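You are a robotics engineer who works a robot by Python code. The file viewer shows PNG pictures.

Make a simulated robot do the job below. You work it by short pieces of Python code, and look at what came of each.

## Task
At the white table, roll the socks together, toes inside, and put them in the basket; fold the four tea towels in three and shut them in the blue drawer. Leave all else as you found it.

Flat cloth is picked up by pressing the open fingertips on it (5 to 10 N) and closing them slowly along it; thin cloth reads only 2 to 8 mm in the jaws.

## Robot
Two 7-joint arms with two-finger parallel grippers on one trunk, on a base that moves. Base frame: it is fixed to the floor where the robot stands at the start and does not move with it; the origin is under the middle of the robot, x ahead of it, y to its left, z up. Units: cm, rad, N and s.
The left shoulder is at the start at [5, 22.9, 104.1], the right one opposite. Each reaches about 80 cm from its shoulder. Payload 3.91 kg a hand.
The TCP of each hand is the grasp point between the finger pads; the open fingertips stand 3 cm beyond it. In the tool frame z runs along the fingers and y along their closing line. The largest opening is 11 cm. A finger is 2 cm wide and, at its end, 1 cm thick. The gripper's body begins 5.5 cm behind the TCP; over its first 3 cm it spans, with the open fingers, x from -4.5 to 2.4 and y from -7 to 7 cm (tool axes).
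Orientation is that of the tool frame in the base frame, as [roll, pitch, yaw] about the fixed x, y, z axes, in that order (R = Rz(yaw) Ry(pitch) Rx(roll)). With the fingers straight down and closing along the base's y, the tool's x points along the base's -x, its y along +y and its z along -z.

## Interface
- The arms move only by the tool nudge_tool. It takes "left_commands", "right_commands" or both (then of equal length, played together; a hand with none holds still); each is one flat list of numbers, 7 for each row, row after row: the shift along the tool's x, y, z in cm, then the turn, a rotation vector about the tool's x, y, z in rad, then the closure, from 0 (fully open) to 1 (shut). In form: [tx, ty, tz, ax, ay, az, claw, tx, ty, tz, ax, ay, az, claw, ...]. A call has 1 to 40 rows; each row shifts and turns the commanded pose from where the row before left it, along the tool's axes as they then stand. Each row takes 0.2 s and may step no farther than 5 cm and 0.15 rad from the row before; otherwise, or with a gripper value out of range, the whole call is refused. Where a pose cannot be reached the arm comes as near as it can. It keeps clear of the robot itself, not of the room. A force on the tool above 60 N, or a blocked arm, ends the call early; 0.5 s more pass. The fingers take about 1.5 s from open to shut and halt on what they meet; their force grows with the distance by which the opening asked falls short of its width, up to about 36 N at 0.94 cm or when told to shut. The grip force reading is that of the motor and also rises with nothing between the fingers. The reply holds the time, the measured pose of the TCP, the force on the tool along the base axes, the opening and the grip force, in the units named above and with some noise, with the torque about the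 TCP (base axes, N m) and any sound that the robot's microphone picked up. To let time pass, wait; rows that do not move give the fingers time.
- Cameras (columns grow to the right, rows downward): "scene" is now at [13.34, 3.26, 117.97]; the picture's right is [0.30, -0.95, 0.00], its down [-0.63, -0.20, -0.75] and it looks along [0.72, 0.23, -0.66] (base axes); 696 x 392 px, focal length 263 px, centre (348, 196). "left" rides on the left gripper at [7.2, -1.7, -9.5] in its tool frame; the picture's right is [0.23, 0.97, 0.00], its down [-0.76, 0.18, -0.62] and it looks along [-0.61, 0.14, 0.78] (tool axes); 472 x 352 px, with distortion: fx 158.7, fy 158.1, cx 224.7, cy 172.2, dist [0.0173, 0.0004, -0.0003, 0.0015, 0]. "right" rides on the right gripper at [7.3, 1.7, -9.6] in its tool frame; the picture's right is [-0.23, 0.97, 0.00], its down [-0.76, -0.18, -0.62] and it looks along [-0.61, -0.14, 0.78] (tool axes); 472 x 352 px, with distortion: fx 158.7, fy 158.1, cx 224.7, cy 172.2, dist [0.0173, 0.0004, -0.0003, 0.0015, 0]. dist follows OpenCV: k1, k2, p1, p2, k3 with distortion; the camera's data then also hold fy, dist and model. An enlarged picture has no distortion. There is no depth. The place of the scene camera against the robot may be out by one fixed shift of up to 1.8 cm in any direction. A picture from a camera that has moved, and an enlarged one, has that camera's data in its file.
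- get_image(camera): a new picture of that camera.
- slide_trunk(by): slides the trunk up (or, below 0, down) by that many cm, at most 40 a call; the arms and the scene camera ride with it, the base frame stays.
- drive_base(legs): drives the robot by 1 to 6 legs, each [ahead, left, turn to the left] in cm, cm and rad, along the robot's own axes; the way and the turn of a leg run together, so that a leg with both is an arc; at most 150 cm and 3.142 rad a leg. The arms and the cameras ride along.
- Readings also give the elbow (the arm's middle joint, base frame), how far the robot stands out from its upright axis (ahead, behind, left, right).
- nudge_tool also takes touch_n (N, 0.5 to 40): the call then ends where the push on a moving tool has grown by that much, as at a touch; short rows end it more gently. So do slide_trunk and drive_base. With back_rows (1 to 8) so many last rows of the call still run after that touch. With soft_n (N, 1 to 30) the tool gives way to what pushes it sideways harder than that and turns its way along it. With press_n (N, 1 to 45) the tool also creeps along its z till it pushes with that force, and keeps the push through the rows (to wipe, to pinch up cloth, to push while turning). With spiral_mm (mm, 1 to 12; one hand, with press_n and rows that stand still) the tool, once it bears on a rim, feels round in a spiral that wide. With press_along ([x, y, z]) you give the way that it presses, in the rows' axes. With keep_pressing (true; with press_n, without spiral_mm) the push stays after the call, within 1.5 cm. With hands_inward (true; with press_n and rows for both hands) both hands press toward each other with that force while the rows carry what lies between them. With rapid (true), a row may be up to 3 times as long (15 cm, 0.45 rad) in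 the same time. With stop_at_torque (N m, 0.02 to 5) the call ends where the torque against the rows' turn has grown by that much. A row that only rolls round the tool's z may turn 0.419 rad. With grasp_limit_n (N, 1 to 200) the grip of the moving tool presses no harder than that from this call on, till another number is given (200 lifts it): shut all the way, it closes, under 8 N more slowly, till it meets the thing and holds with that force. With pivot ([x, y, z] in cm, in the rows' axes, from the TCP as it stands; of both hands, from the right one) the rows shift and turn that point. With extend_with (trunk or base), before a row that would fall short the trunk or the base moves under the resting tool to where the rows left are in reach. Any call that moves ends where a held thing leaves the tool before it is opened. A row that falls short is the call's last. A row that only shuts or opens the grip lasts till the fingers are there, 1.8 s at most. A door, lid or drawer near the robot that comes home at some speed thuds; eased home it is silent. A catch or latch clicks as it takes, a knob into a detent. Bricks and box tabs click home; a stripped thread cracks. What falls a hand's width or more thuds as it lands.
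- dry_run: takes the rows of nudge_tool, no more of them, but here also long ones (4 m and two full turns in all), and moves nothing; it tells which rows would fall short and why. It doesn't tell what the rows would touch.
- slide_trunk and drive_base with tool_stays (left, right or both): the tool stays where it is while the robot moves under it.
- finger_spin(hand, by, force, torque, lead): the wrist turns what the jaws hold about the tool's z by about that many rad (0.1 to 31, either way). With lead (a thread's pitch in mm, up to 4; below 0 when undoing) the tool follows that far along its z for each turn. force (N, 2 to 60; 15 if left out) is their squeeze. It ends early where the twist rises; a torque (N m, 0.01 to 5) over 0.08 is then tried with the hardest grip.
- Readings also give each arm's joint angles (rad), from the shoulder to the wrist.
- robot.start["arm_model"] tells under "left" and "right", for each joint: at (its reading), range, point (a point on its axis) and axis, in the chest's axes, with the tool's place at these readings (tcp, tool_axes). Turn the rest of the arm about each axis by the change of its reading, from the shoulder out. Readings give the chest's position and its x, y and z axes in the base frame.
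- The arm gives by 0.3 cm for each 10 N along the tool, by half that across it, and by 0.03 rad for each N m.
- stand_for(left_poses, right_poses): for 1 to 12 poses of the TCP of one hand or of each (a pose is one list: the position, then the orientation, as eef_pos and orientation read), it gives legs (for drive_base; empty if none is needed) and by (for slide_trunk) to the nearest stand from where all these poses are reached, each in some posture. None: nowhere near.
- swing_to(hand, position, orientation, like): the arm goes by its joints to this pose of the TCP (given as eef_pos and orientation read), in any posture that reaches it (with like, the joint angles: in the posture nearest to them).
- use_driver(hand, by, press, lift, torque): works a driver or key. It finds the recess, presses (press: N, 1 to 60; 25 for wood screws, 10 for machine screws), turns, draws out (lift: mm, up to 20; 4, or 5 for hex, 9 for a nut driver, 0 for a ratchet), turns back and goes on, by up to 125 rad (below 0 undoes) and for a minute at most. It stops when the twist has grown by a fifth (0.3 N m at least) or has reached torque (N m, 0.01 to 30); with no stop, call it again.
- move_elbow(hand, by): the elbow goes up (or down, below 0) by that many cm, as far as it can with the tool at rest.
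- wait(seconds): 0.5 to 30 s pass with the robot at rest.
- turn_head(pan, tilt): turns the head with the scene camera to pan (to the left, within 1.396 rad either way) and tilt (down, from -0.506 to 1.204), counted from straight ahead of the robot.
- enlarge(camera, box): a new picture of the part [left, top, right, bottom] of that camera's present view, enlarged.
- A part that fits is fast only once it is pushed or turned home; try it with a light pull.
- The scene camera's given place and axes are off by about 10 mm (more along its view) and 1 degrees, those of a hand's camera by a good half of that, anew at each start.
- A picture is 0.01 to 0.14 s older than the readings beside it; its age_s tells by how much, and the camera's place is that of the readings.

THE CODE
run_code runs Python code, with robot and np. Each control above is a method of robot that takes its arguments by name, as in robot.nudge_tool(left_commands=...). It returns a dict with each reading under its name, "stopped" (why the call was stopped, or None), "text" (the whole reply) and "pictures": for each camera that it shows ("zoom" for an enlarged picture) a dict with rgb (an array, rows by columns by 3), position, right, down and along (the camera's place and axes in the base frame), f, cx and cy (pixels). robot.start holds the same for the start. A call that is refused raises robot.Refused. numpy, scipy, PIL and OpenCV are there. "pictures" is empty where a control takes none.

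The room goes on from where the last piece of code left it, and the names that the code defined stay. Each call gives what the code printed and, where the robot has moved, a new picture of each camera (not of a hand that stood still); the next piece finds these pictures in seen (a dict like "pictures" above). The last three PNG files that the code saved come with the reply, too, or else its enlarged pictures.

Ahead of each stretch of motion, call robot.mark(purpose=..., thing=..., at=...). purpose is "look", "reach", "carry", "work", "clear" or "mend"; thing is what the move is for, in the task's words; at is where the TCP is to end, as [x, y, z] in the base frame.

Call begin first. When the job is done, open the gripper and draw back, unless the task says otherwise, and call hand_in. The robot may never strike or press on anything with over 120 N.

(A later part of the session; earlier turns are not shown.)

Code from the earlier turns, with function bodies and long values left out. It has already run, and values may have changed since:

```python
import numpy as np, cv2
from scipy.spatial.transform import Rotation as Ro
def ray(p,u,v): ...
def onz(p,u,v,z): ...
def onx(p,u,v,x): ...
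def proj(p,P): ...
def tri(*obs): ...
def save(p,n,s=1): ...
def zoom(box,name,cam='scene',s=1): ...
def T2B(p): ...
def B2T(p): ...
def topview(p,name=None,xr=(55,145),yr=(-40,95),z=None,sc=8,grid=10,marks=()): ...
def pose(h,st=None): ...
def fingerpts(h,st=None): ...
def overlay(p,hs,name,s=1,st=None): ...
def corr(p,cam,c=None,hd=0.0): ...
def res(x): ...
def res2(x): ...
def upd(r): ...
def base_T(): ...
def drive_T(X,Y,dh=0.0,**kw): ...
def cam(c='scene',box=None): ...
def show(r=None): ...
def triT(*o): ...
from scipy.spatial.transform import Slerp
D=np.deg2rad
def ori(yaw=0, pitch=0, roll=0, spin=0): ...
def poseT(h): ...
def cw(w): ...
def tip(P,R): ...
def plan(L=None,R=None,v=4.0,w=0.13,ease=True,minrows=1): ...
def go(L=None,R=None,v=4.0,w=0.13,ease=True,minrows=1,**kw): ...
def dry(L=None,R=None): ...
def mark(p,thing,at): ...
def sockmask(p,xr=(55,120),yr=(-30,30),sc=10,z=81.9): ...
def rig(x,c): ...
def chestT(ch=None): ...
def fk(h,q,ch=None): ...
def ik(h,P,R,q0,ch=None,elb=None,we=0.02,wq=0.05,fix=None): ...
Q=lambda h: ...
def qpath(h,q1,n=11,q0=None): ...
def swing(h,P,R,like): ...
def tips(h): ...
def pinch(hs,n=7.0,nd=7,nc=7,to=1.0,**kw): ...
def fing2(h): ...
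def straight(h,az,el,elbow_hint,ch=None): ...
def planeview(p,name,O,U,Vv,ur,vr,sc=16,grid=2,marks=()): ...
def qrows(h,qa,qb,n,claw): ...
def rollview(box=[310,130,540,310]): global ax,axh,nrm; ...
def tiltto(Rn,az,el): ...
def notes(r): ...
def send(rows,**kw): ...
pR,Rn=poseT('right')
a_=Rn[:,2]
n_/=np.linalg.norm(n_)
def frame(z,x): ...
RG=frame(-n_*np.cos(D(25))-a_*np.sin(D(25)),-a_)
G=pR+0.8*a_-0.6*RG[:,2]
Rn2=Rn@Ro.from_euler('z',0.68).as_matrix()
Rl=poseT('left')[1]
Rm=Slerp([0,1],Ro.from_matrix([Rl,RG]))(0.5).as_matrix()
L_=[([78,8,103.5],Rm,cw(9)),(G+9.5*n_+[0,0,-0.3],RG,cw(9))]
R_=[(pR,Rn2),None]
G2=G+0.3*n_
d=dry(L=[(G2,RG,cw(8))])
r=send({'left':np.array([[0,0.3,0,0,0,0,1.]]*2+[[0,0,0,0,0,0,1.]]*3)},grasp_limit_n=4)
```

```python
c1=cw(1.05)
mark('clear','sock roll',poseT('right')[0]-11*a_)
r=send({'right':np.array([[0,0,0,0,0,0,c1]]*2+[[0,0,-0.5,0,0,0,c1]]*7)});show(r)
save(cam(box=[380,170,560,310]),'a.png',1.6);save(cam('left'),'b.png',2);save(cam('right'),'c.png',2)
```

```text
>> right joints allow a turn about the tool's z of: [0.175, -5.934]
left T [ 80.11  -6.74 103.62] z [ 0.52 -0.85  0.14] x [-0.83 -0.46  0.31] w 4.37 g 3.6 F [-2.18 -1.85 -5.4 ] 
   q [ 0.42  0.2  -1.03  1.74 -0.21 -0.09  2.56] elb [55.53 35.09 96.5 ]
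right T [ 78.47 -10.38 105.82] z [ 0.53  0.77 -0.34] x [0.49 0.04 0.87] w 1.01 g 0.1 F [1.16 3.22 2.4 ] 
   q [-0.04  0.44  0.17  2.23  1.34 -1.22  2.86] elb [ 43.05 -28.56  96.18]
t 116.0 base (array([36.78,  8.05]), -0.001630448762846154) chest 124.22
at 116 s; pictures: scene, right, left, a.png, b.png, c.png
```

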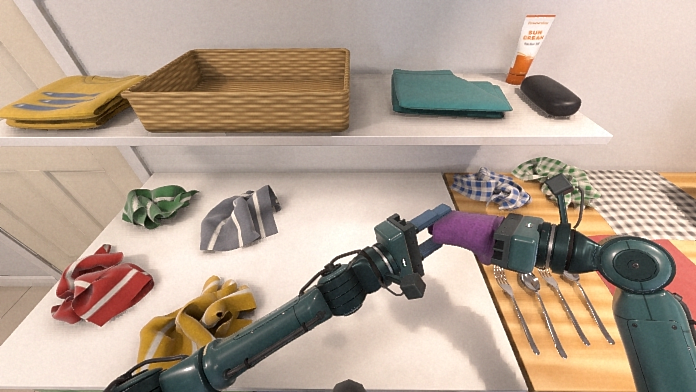

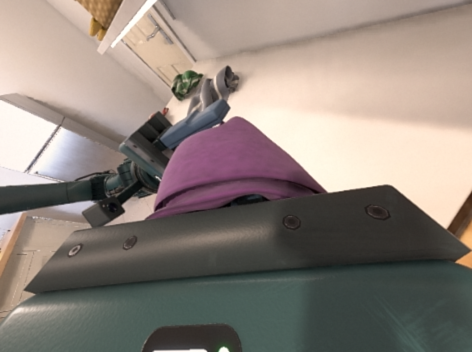

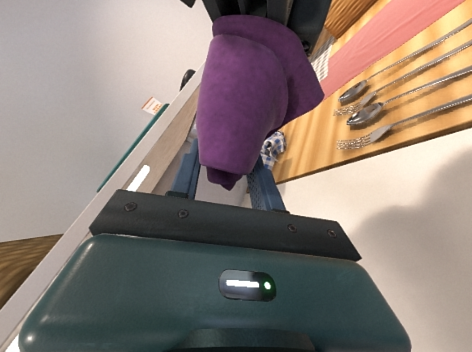

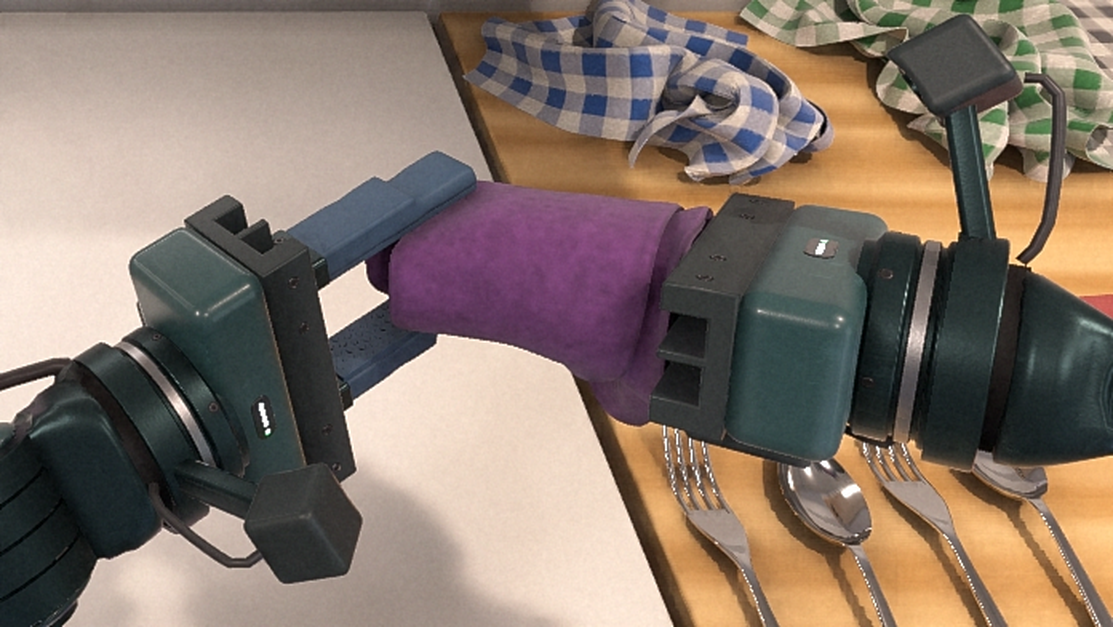

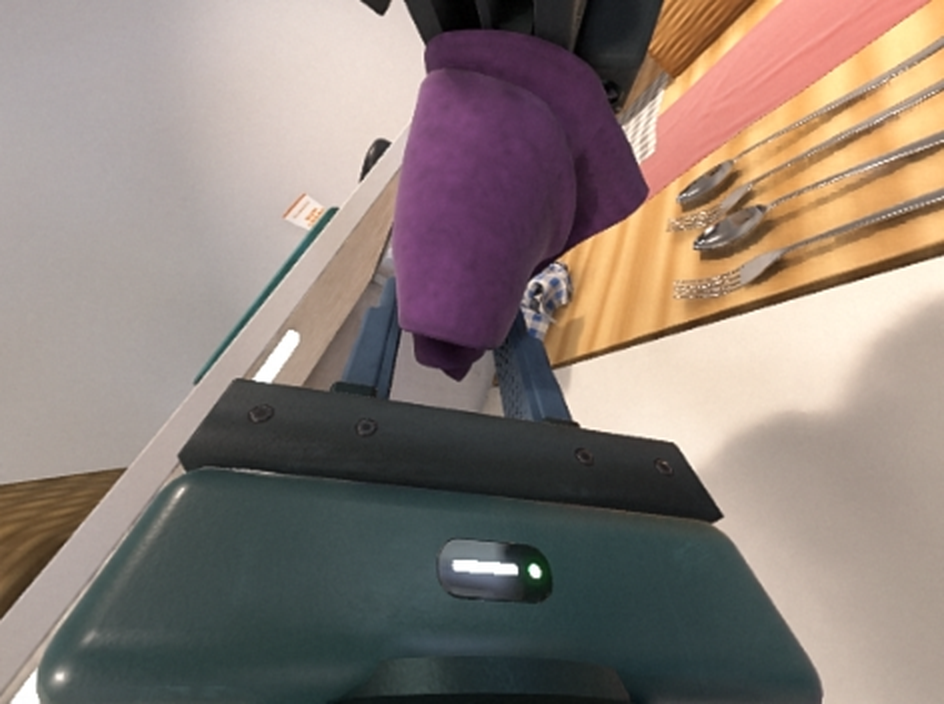

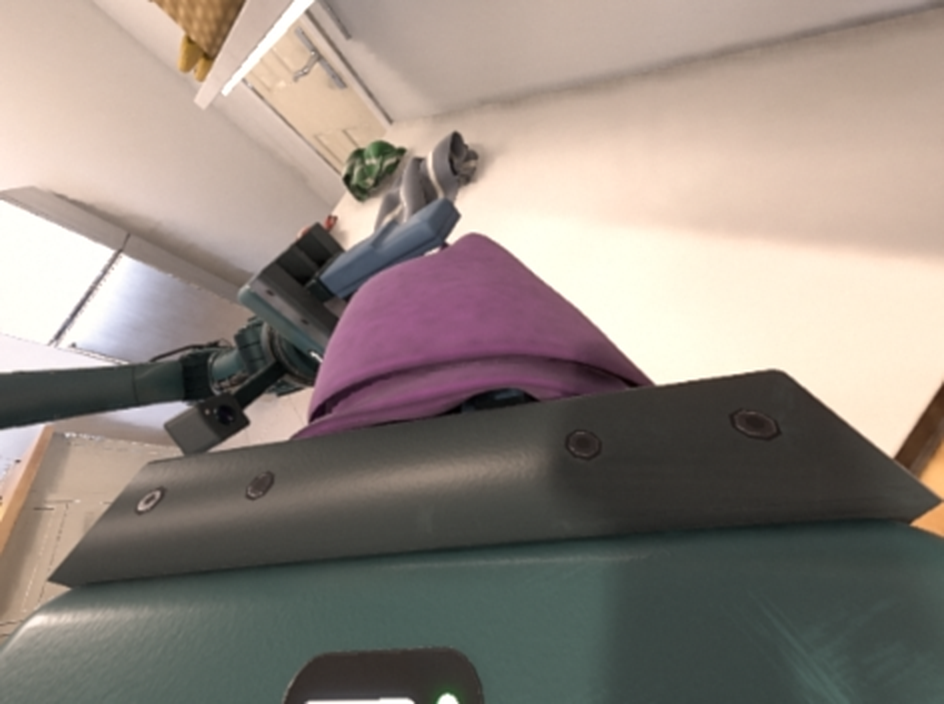

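```python
r=send({'left':np.array([[0,0,0,0,0,0,1.]]*2)},grasp_limit_n=14);show(r)
save(cam('left'),'c.png',2)
r=send({'right':np.array([[0,0,-0.4,0,0,0,c1]]*4)});show(r)
save(cam(box=[380,170,560,310]),'a.png',1.6);save(cam('left'),'b.png',2)
```

```text
>> left_mean force: [-1.09, -1.46, -5.29]
  >> right_mean force: [0.02, 2.63, 2.62]
  >> left joints allow a turn about the tool's z of: [6.283, -2.094]
left T [ 80.14  -6.7  103.58] z [ 0.51 -0.85  0.14] x [-0.84 -0.46  0.31] w 3.96 g 12.8 F [-1.41 -1.62 -5.3 ] 
   q [ 0.42  0.2  -1.03  1.74 -0.21 -0.09  2.56] elb [55.57 35.17 96.59]
right T [ 78.44 -10.4  105.82] z [ 0.53  0.77 -0.34] x [0.49 0.05 0.87] w 0.96 g 0.0 F [0.49 2.97 2.6 ] 
   q [-0.04  0.44  0.17  2.23  1.34 -1.22  2.86] elb [ 43.13 -28.57  96.3 ]
t 117.1 base (array([36.78,  8.05]), -0.001630448762846154) chest 124.22
  >> right joints allow a turn about the tool's z of: [0.175, -5.76]
left T [ 80.23  -6.62 103.66] z [ 0.51 -0.85  0.14] x [-0.84 -0.46  0.3 ] w 2.54 g 1.3 F [ 0.45  0.61 -5.3 ] 
   q [ 0.42  0.2  -1.03  1.74 -0.21 -0.08  2.55] elb [55.46 35.19 96.51]
right T [ 77.59 -11.68 106.4 ] z [ 0.53  0.78 -0.34] x [0.49 0.04 0.87] w 1.01 g 0.1 F [-1.25  0.81  3.1 ] 
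   q [-0.07  0.46  0.23  2.25  1.39 -1.24  2.86] elb [ 42.26 -29.17  96.59]
t 118.8 base (array([36.78,  8.05]), -0.001630448762846154) chest 124.22
at 119 s; pictures: scene, right, left, c.png, a.png, b.png
```

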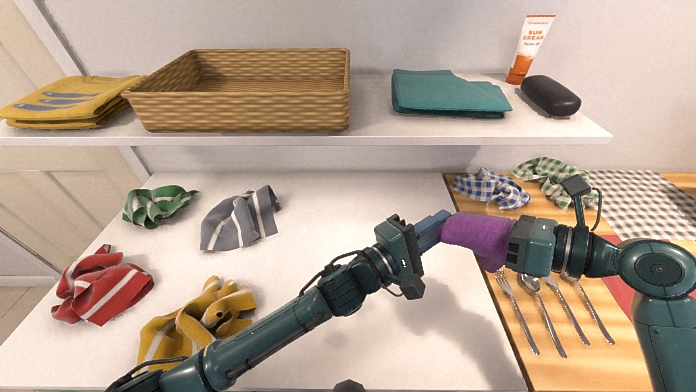

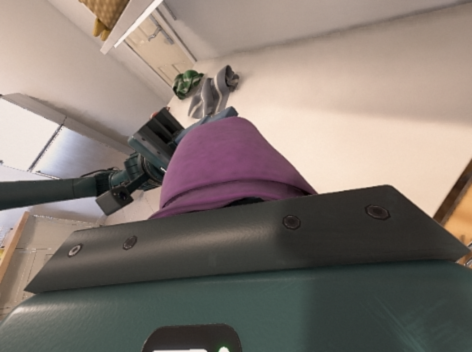

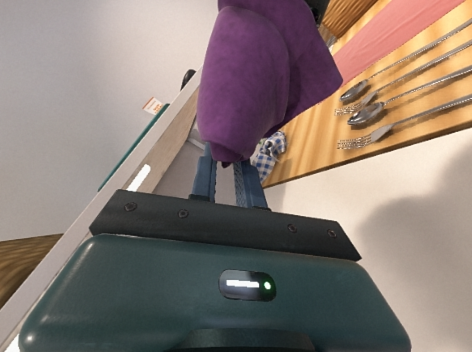

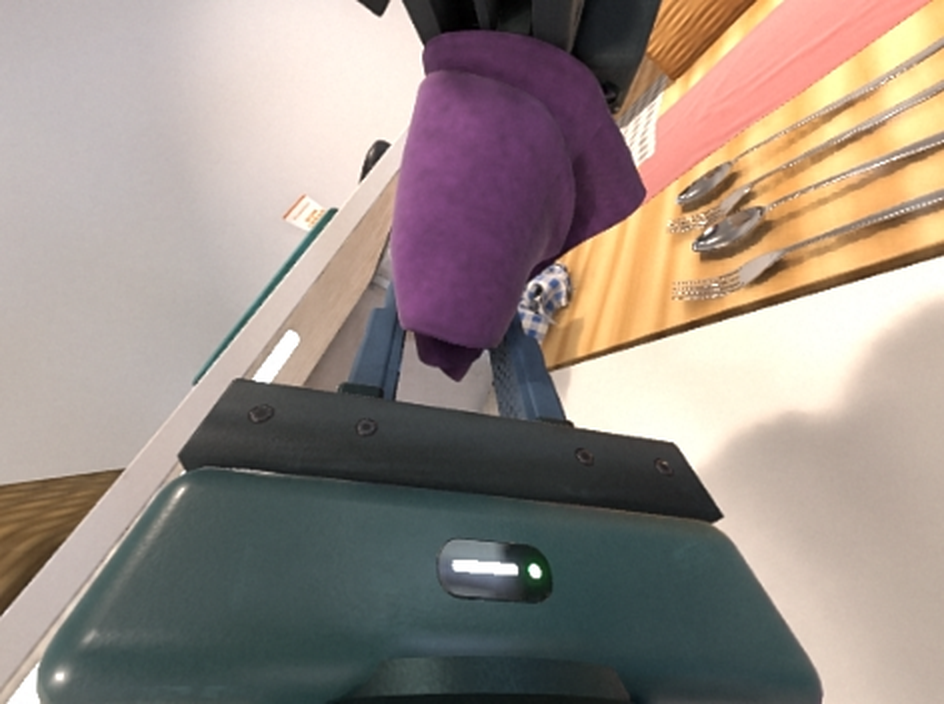

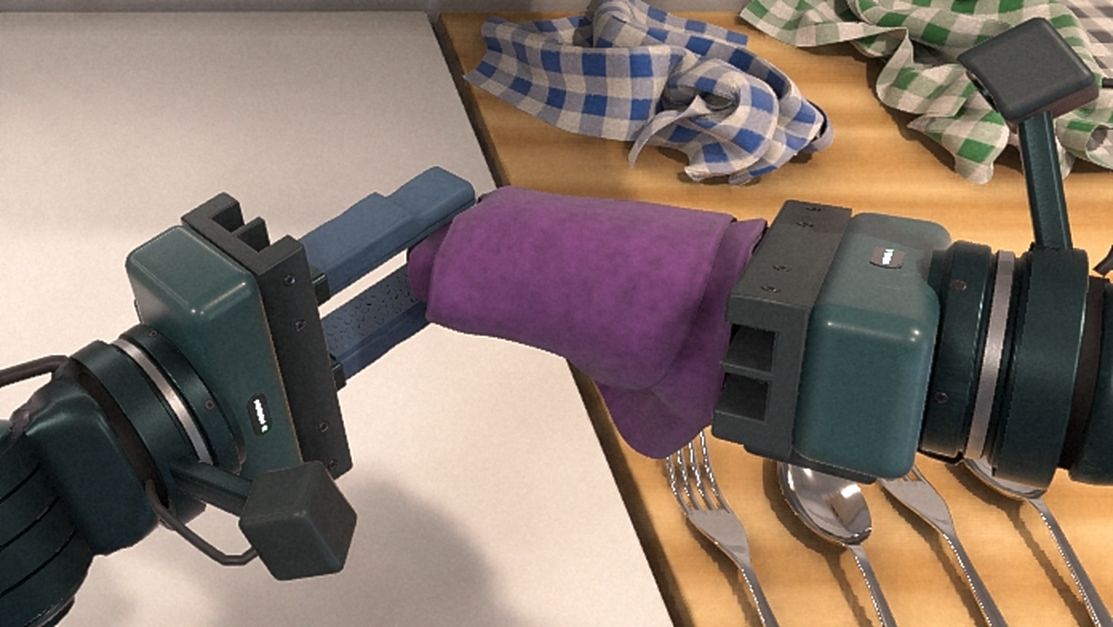

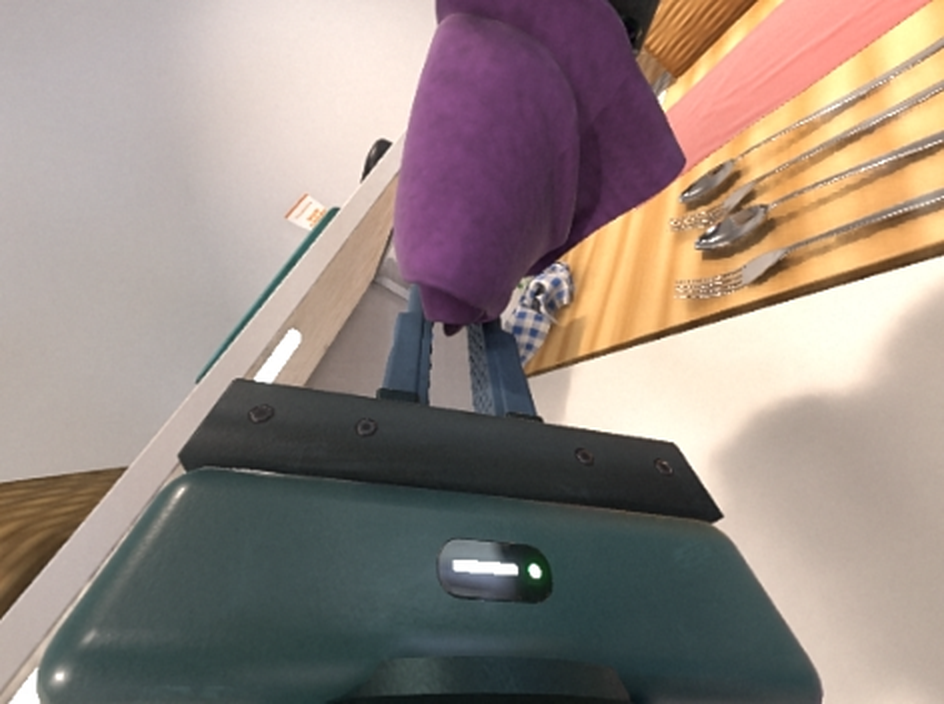

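```python
z=cam(box=[400,180,540,280]);overlay(z,['left','right'],'a.png',1.6)
overlay(cam('left'),['left','right'],'b.png',2.4)
overlay(cam('right'),['left','right'],'c.png',2.4)
pR,Rn=poseT('right');pl,Rl=poseT('left');print(Rn.T@(pl-pR),Rn.T@Rl)
```

```text
[-0.88 -0.38  6.26] [[-0.16 -0.93  0.34]
 [-0.4   0.38  0.84]
 [-0.9   0.   -0.43]]
at 121 s; pictures: a.png, b.png, c.png
```

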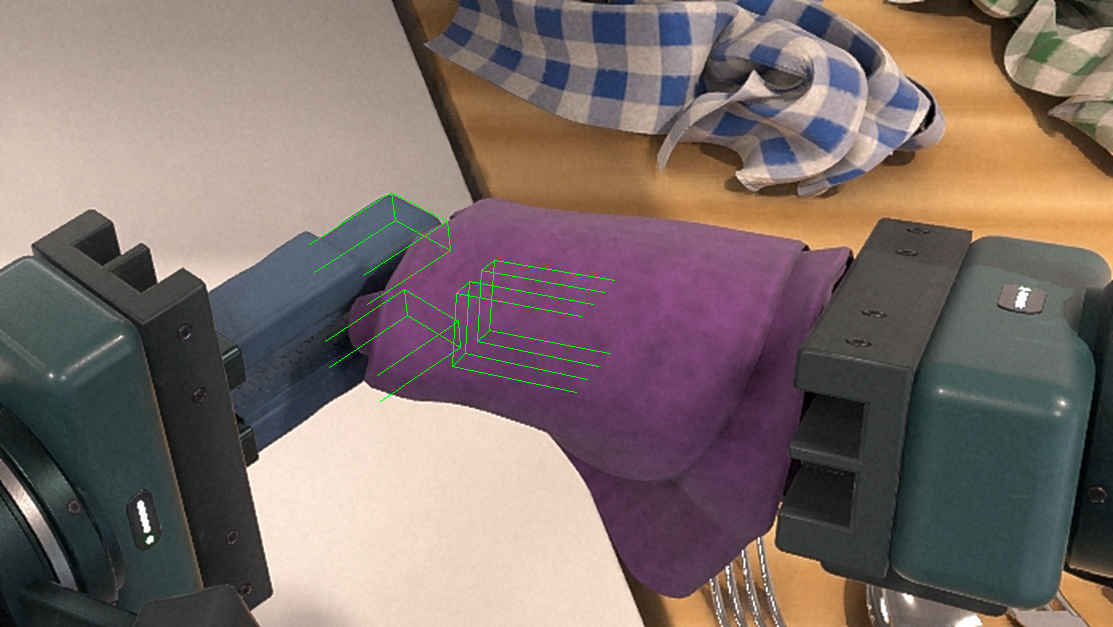

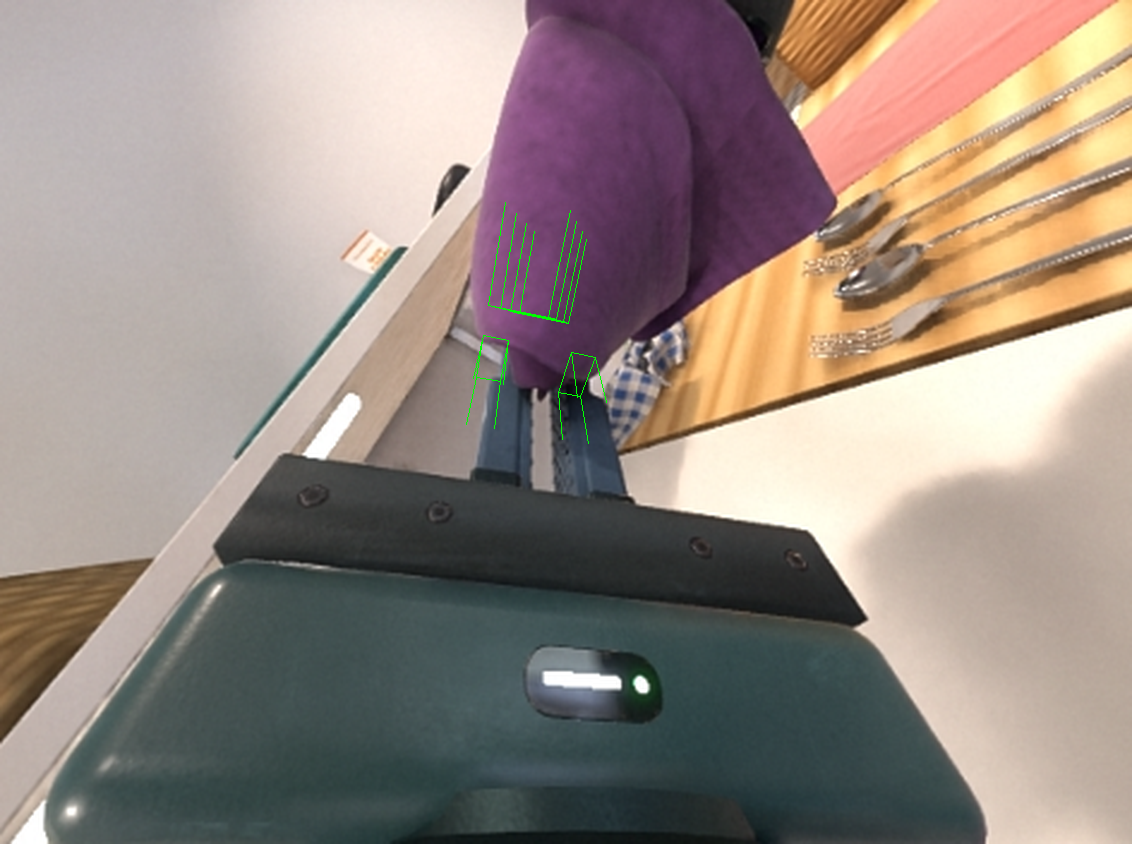

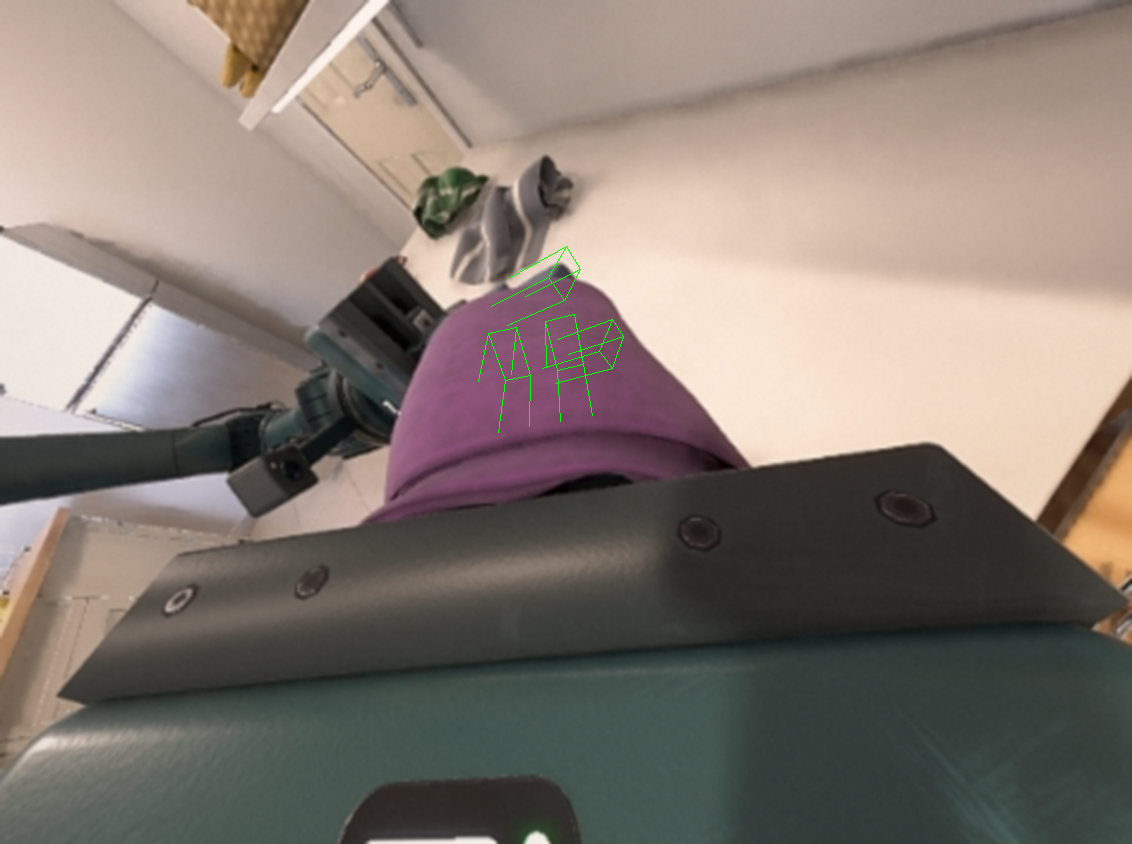

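```python
r=upd(robot.wait(seconds=0.5));show(r)
save(cam('left',box=[170,90,290,210]),'a.png',1.6)
```

```text
left T [ 80.21  -6.62 103.58] z [ 0.52 -0.84  0.14] x [-0.83 -0.46  0.31] w 1.03 g 13.8 F [ 0.63  1.39 -5.5 ] 
   q [ 0.41  0.19 -1.03  1.74 -0.21 -0.09  2.55] elb [55.32 35.03 96.51]
right T [ 77.54 -11.73 106.38] z [ 0.53  0.77 -0.34] x [0.49 0.04 0.87] w 1.01 g 0.0 F [-1.48  0.24  2.4 ] 
   q [-0.07  0.46  0.23  2.25  1.39 -1.24  2.86] elb [ 42.26 -29.17  96.59]
t 121.9 base (array([36.78,  8.05]), -0.001630448762846154) chest 124.22
at 122 s; pictures: scene, left, a.png
```

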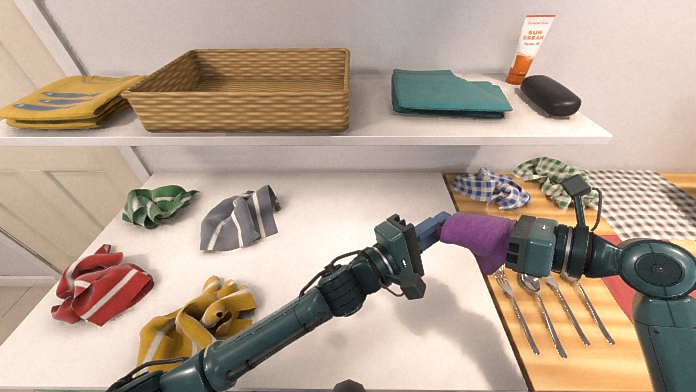

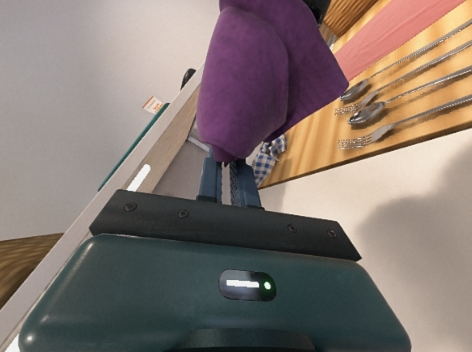

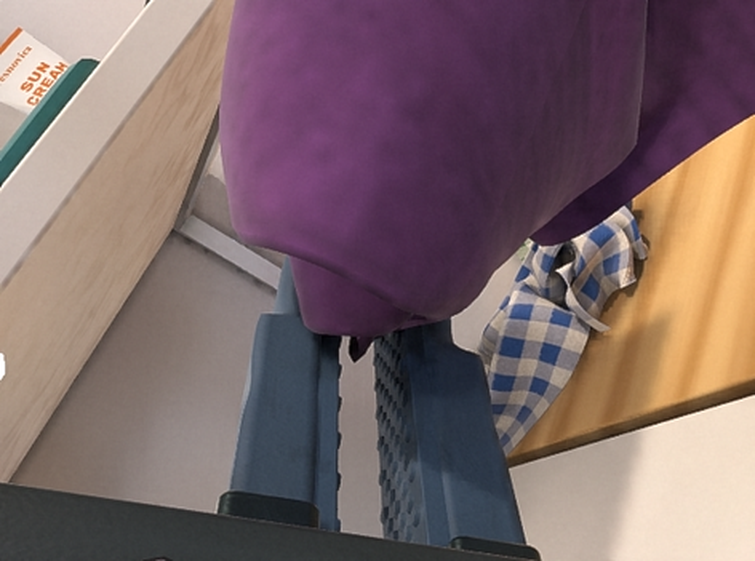

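```python
r=send({'left':np.array([[0,0,0,0,0,0,1.]])},grasp_limit_n=200)
r=send({'right':np.array([[0,0,-0.4,0,0,0,c1]]*5)});show(r)
z=cam(box=[400,180,580,300]);overlay(z,['right'],'a.png',1.6);save(cam('left'),'b.png',2);save(cam('right'),'c.png',2)
```

```text
>> left_mean force: [0.76, 2.17, -5.43]
  >> right_mean force: [-2.03, -1.06, 1.54]
  >> left joints allow a turn about the tool's z of: [6.283, -2.094]
  >> right joints allow a turn about the tool's z of: [0.175, -5.76]
left T [ 80.02  -6.87 103.8 ] z [ 0.51 -0.85  0.14] x [-0.83 -0.46  0.31] w 0.67 g 29.5 F [-2.78 -2.23 -5.3 ] 
   q [ 0.41  0.19 -1.03  1.74 -0.21 -0.09  2.55] elb [55.41 35.01 96.5 ]
right T [ 76.54 -13.16 106.92] z [ 0.53  0.77 -0.34] x [0.49 0.04 0.87] w 1.03 g 0.0 F [ 1.47  3.66 -0.6 ] 
   q [-0.1   0.48  0.29  2.27  1.45 -1.26  2.85] elb [ 41.28 -29.87  96.98]
t 124.1 base (array([36.78,  8.05]), -0.001630448762846154) chest 124.22
at 125 s; pictures: scene, right, left, a.png, b.png, c.png
```

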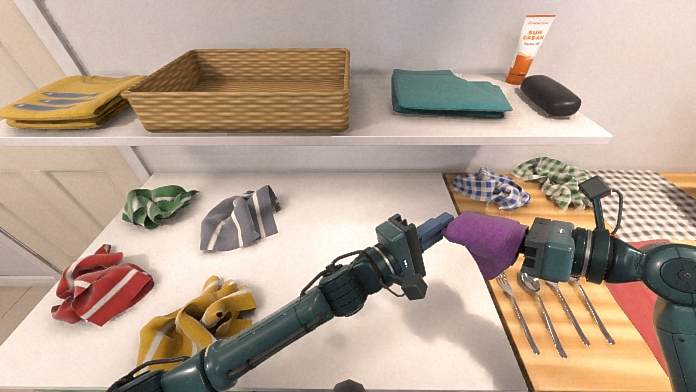

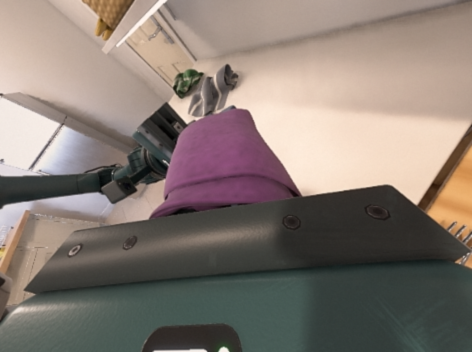

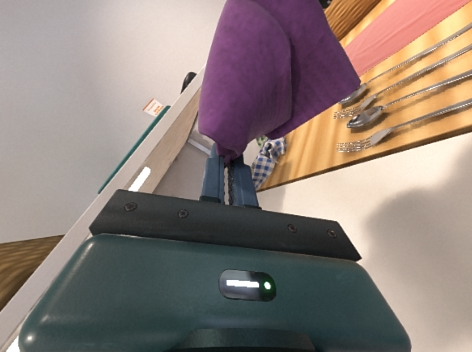

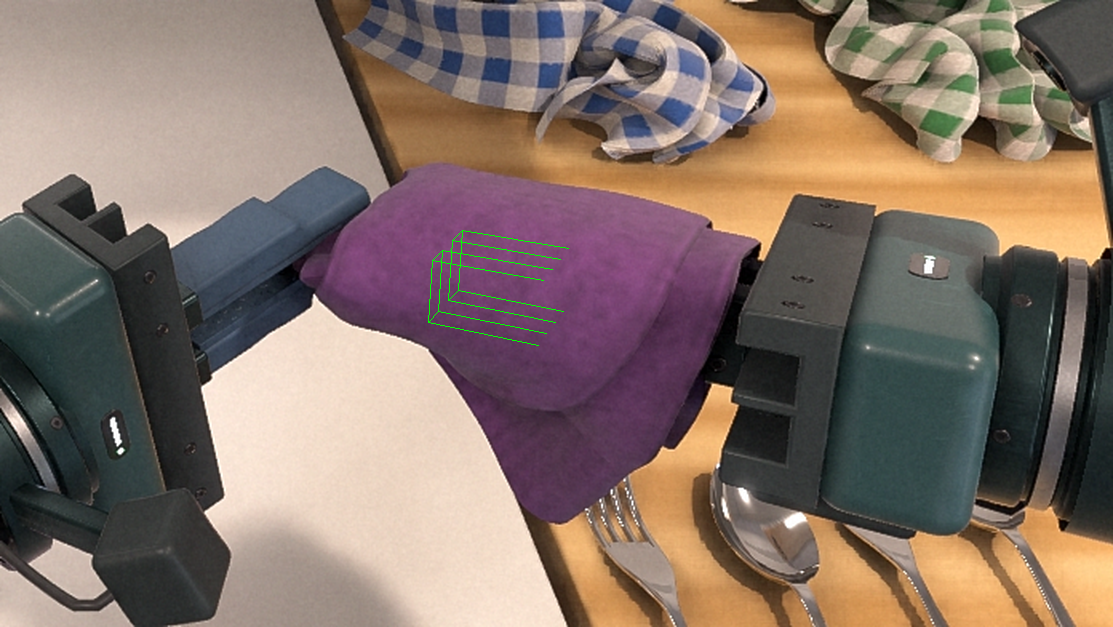

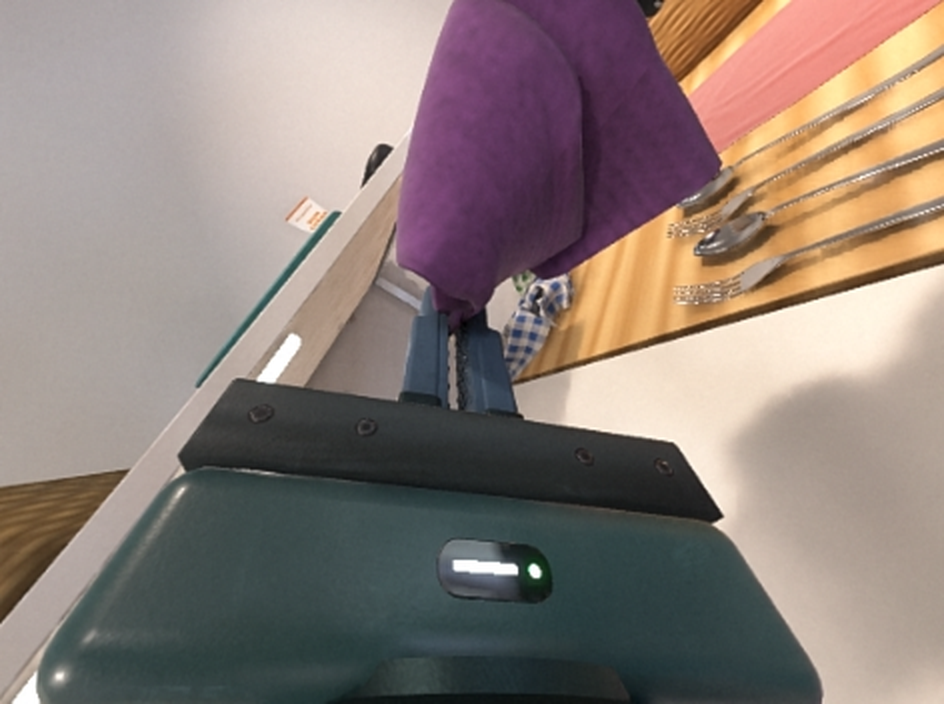

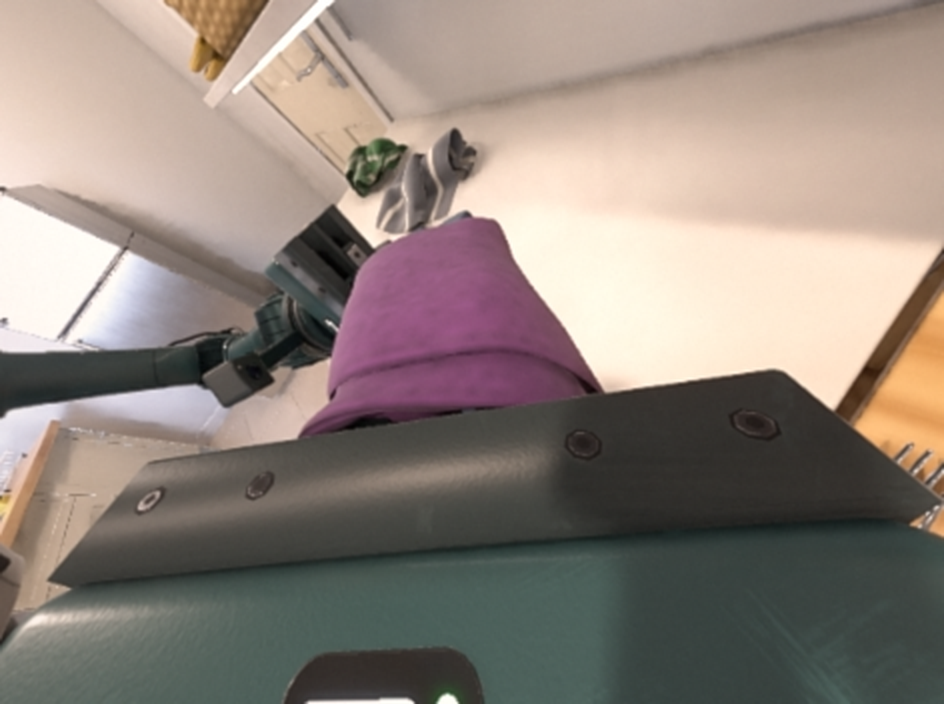

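```python
r=send({'right':np.array([[0,0,-0.4,0,0,0,c1]]*7)});show(r)
z=cam(box=[400,180,600,310]);overlay(z,['right'],'a.png',1.6);save(cam('left'),'b.png',2);save(cam('right'),'c.png',2)
```

```text
>> right joints allow a turn about the tool's z of: [0.175, -5.76]
left T [ 80.2   -6.67 103.68] z [ 0.52 -0.84  0.14] x [-0.83 -0.46  0.31] w 0.65 g 29.7 F [-0.59  0.55 -5.2 ] 
   q [ 0.41  0.19 -1.03  1.74 -0.21 -0.09  2.55] elb [55.41 35.01 96.5 ]
right T [ 75.06 -15.41 107.95] z [ 0.53  0.77 -0.34] x [0.49 0.04 0.87] w 1.06 g 0.0 F [-0.62  0.86 -0.6 ] 
   q [-0.15  0.51  0.4   2.29  1.54 -1.3   2.83] elb [ 40.04 -30.83  97.61]
t 126.3 base (array([36.78,  8.05]), -0.001630448762846154) chest 124.22
at 127 s; pictures: scene, right, a.png, b.png, c.png
```

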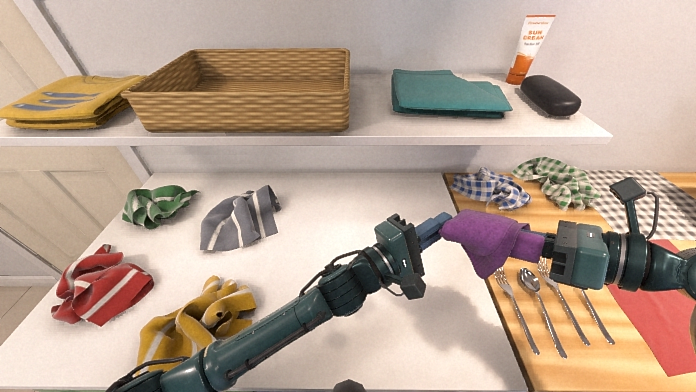

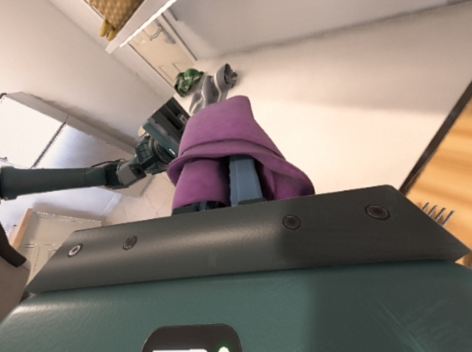

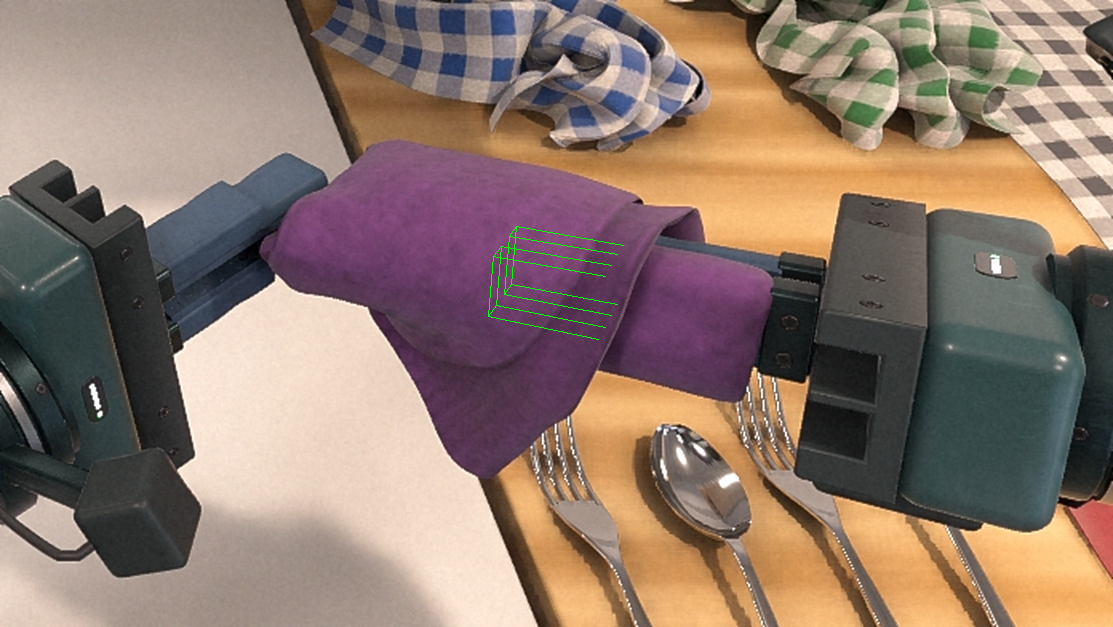

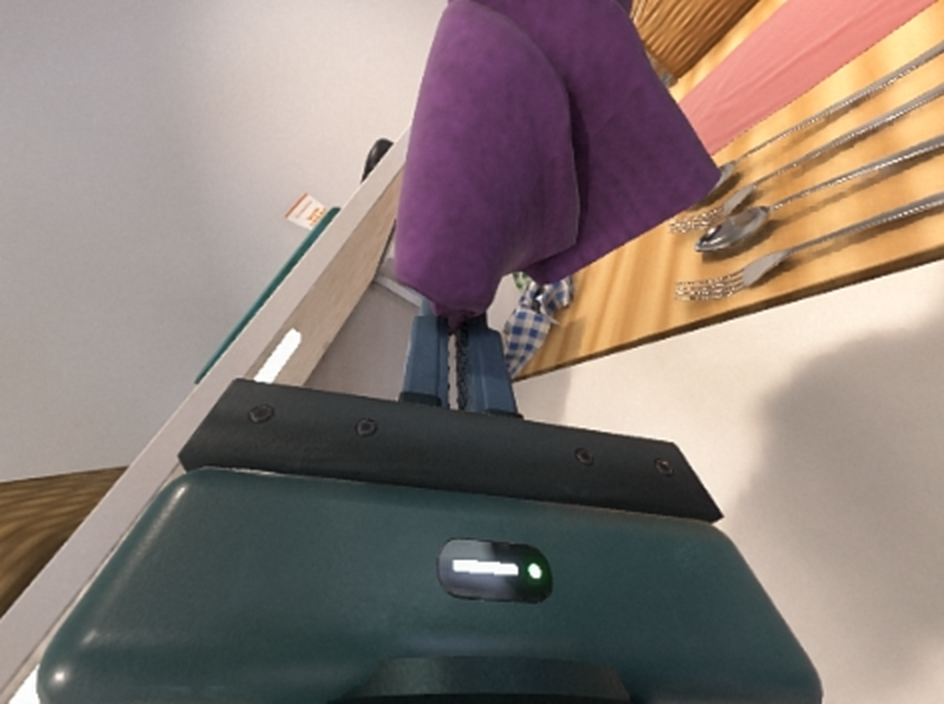

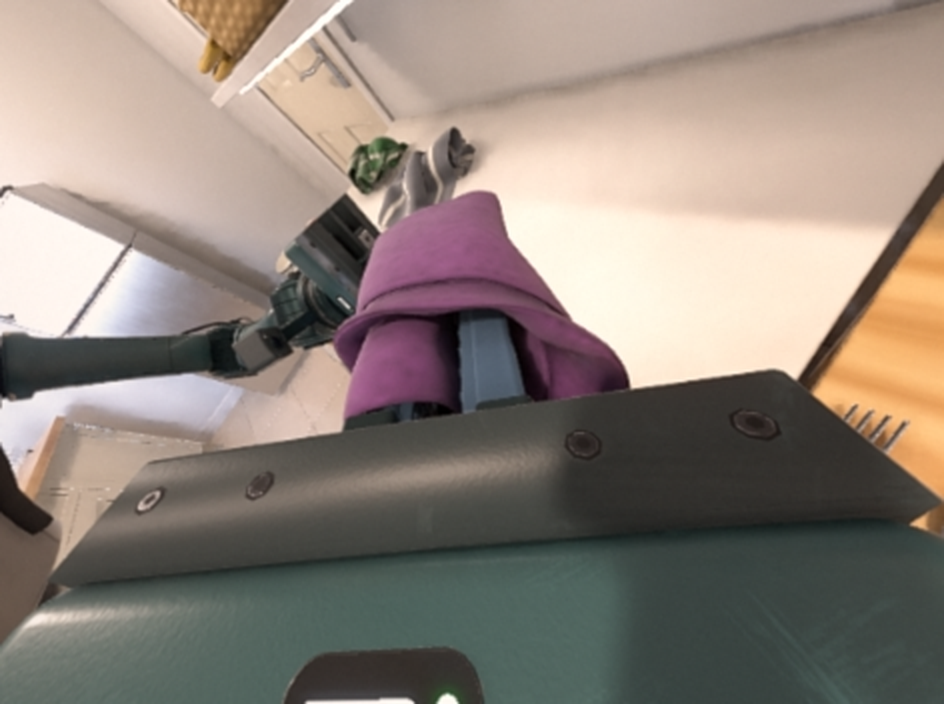

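```python
c2=cw(2.1)
mark('mend','sock toe',poseT('right')[0]-1.5*a_)
r=send({'right':np.array([[0,0,0,0,0,0,c2]]*2+[[0,0,-0.5,0,0,0,c2]]*3)});show(r)
z=cam(box=[420,180,620,310]);overlay(z,['right'],'a.png',1.6);save(cam('left'),'b.png',2);save(cam('right'),'c.png',2)
```

```text
>> right joints allow a turn about the tool's z of: [0.175, -5.76]
left T [ 80.18  -6.69 103.69] z [ 0.52 -0.84  0.14] x [-0.83 -0.46  0.31] w 0.65 g 30.0 F [-0.42  0.82 -5.2 ] 
   q [ 0.41  0.19 -1.03  1.74 -0.21 -0.09  2.55] elb [55.41 35.01 96.5 ]
right T [ 74.23 -16.55 108.43] z [ 0.53  0.77 -0.34] x [0.49 0.04 0.87] w 2.04 g 0.1 F [-0.79  0.59 -0.5 ] 
   q [-0.17  0.52  0.46  2.29  1.58 -1.32  2.83] elb [ 39.34 -31.17  97.81]
t 128.4 base (array([36.78,  8.05]), -0.001630448762846154) chest 124.22
at 129 s; pictures: scene, right, a.png, b.png, c.png
```

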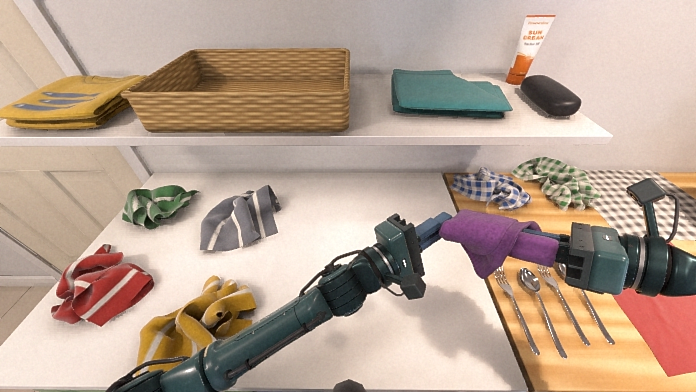

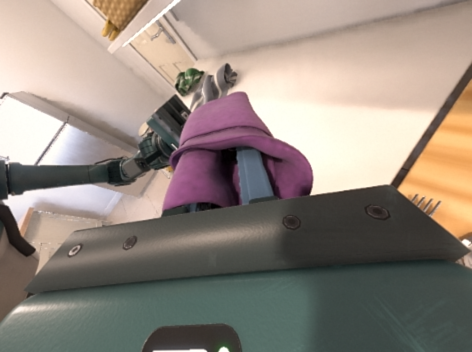

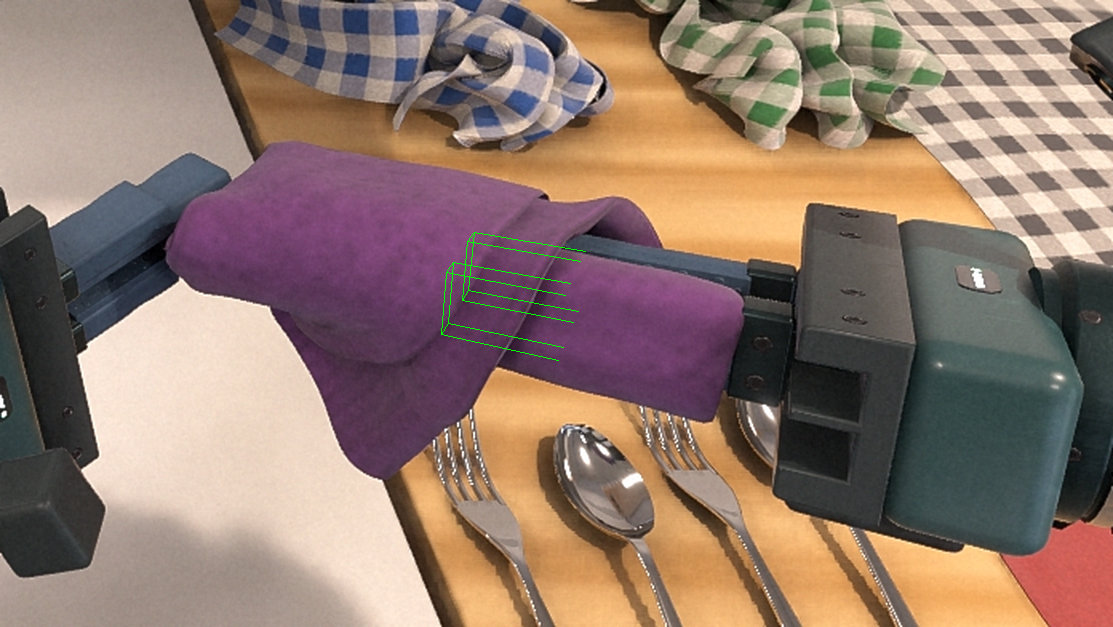

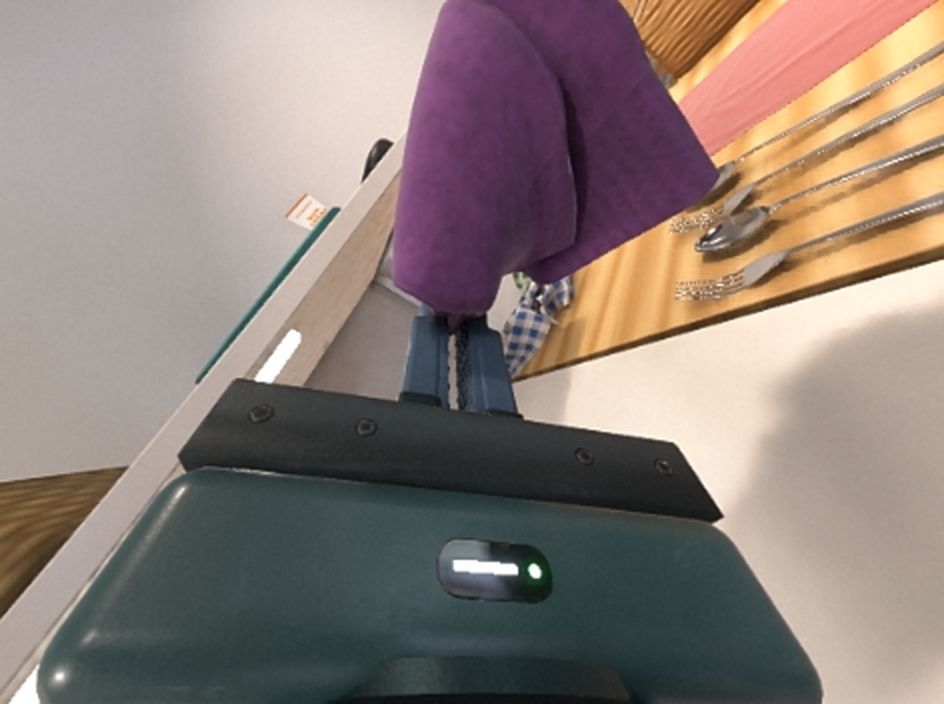

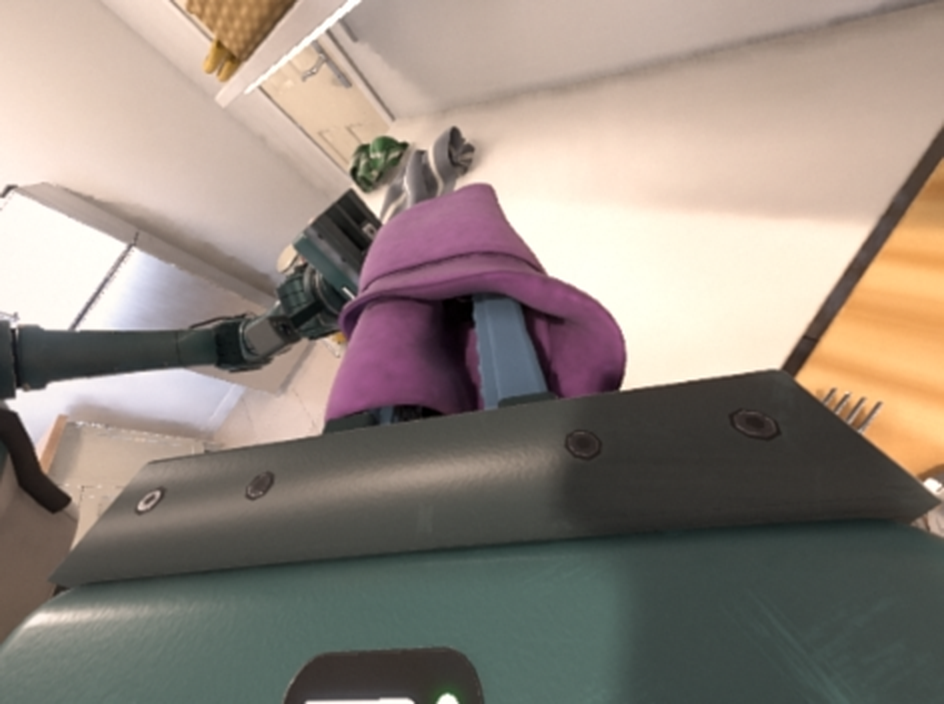

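```python
pR,Rn=poseT('right');pl,Rl=poseT('left');a_=Rn[:,2];n_=np.cross([0,0,1.],a_);n_/=np.linalg.norm(n_)
def asm(ang,sh,ins):
    M=Ro.from_rotvec(n_*D(ang)).as_matrix()
    return (pl+sh,M@Rl),(pl+sh+M@(pR+ins*a_-pl),M@Rn)
print(asm(50,0,3)[1][1][:,2])
for ang,sh in [(55,[-3,2,-4]),(50,[-2,0,-5]),(55,[0,4,-4])]:
    sh=np.array(sh,float)
    L_=[asm(0,0*sh,3)[0]]+[asm(ang*f,sh*f,3)[0] for f in(.25,.5,.75,1)]
    R_=[(*asm(0,0*sh,3)[1],cw(1.2))]+[asm(ang*f,sh*f,3)[1] for f in(.25,.5,.75,1)]
    dry(L=L_,R=R_)
    print(ik('right',*R_[-1][:2],Q('right')),ik('left',*L_[-1][:2],Q('left')))
```

```text
[ 0.19  0.28 -0.94]
right hand would fall short: row 7, 8 (row 7: joint 2, 7 at its end (1 is at the shoulder); short by 1.2 cm and 0.122 rad; another posture of the arm reaches the last pose; with extend_with the robot looks for a place from which the rows are in reach)
(array([ 0.36,  0.26, -0.15,  2.17,  0.66, -1.99,  2.98]), 11.252092941456556, array([ 54.66, -22.69,  96.83])) (array([-0.01, -0.04, -0.79,  1.58,  0.1 ,  0.4 ,  2.7 ]), 0.0001003852691843441, array([43.11, 28.19, 93.28]))
right hand would fall short: row 7 (row 7: joint 2, 7 at its end (1 is at the shoulder); short by 1.1 cm and 0.14 rad; another posture of the arm reaches the last pose; with extend_with the robot looks for a place from which the rows are in reach)
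(array([ 0.35,  0.31, -0.07,  2.17,  0.77, -1.99,  2.98]), 8.40995914110337, array([ 54.06, -24.5 ,  97.13])) (array([ 0.05, -0.07, -0.8 ,  1.47,  0.07,  0.42,  2.66]), 0.00012127750550582528, array([44.89, 27.06, 93.5 ]))
right hand would fall short: row 6, 7, 8 (row 6: joint 2, 7 at its end (1 is at the shoulder); short by 0.7 cm and 0.052 rad; another posture of the arm reaches the last pose; with extend_with the robot looks for a place from which the rows are in reach)
(array([ 0.48,  0.17, -0.22,  2.02,  0.57, -1.99,  2.98]), 10.547022871255178, array([ 58.11, -19.73,  97.98])) (array([ 0.06,  0.01, -0.77,  1.55,  0.13,  0.4 ,  2.76]), 0.0001000023380516081, array([45.49, 29.56, 93.36]))
at 129 s; pictures: scene
```

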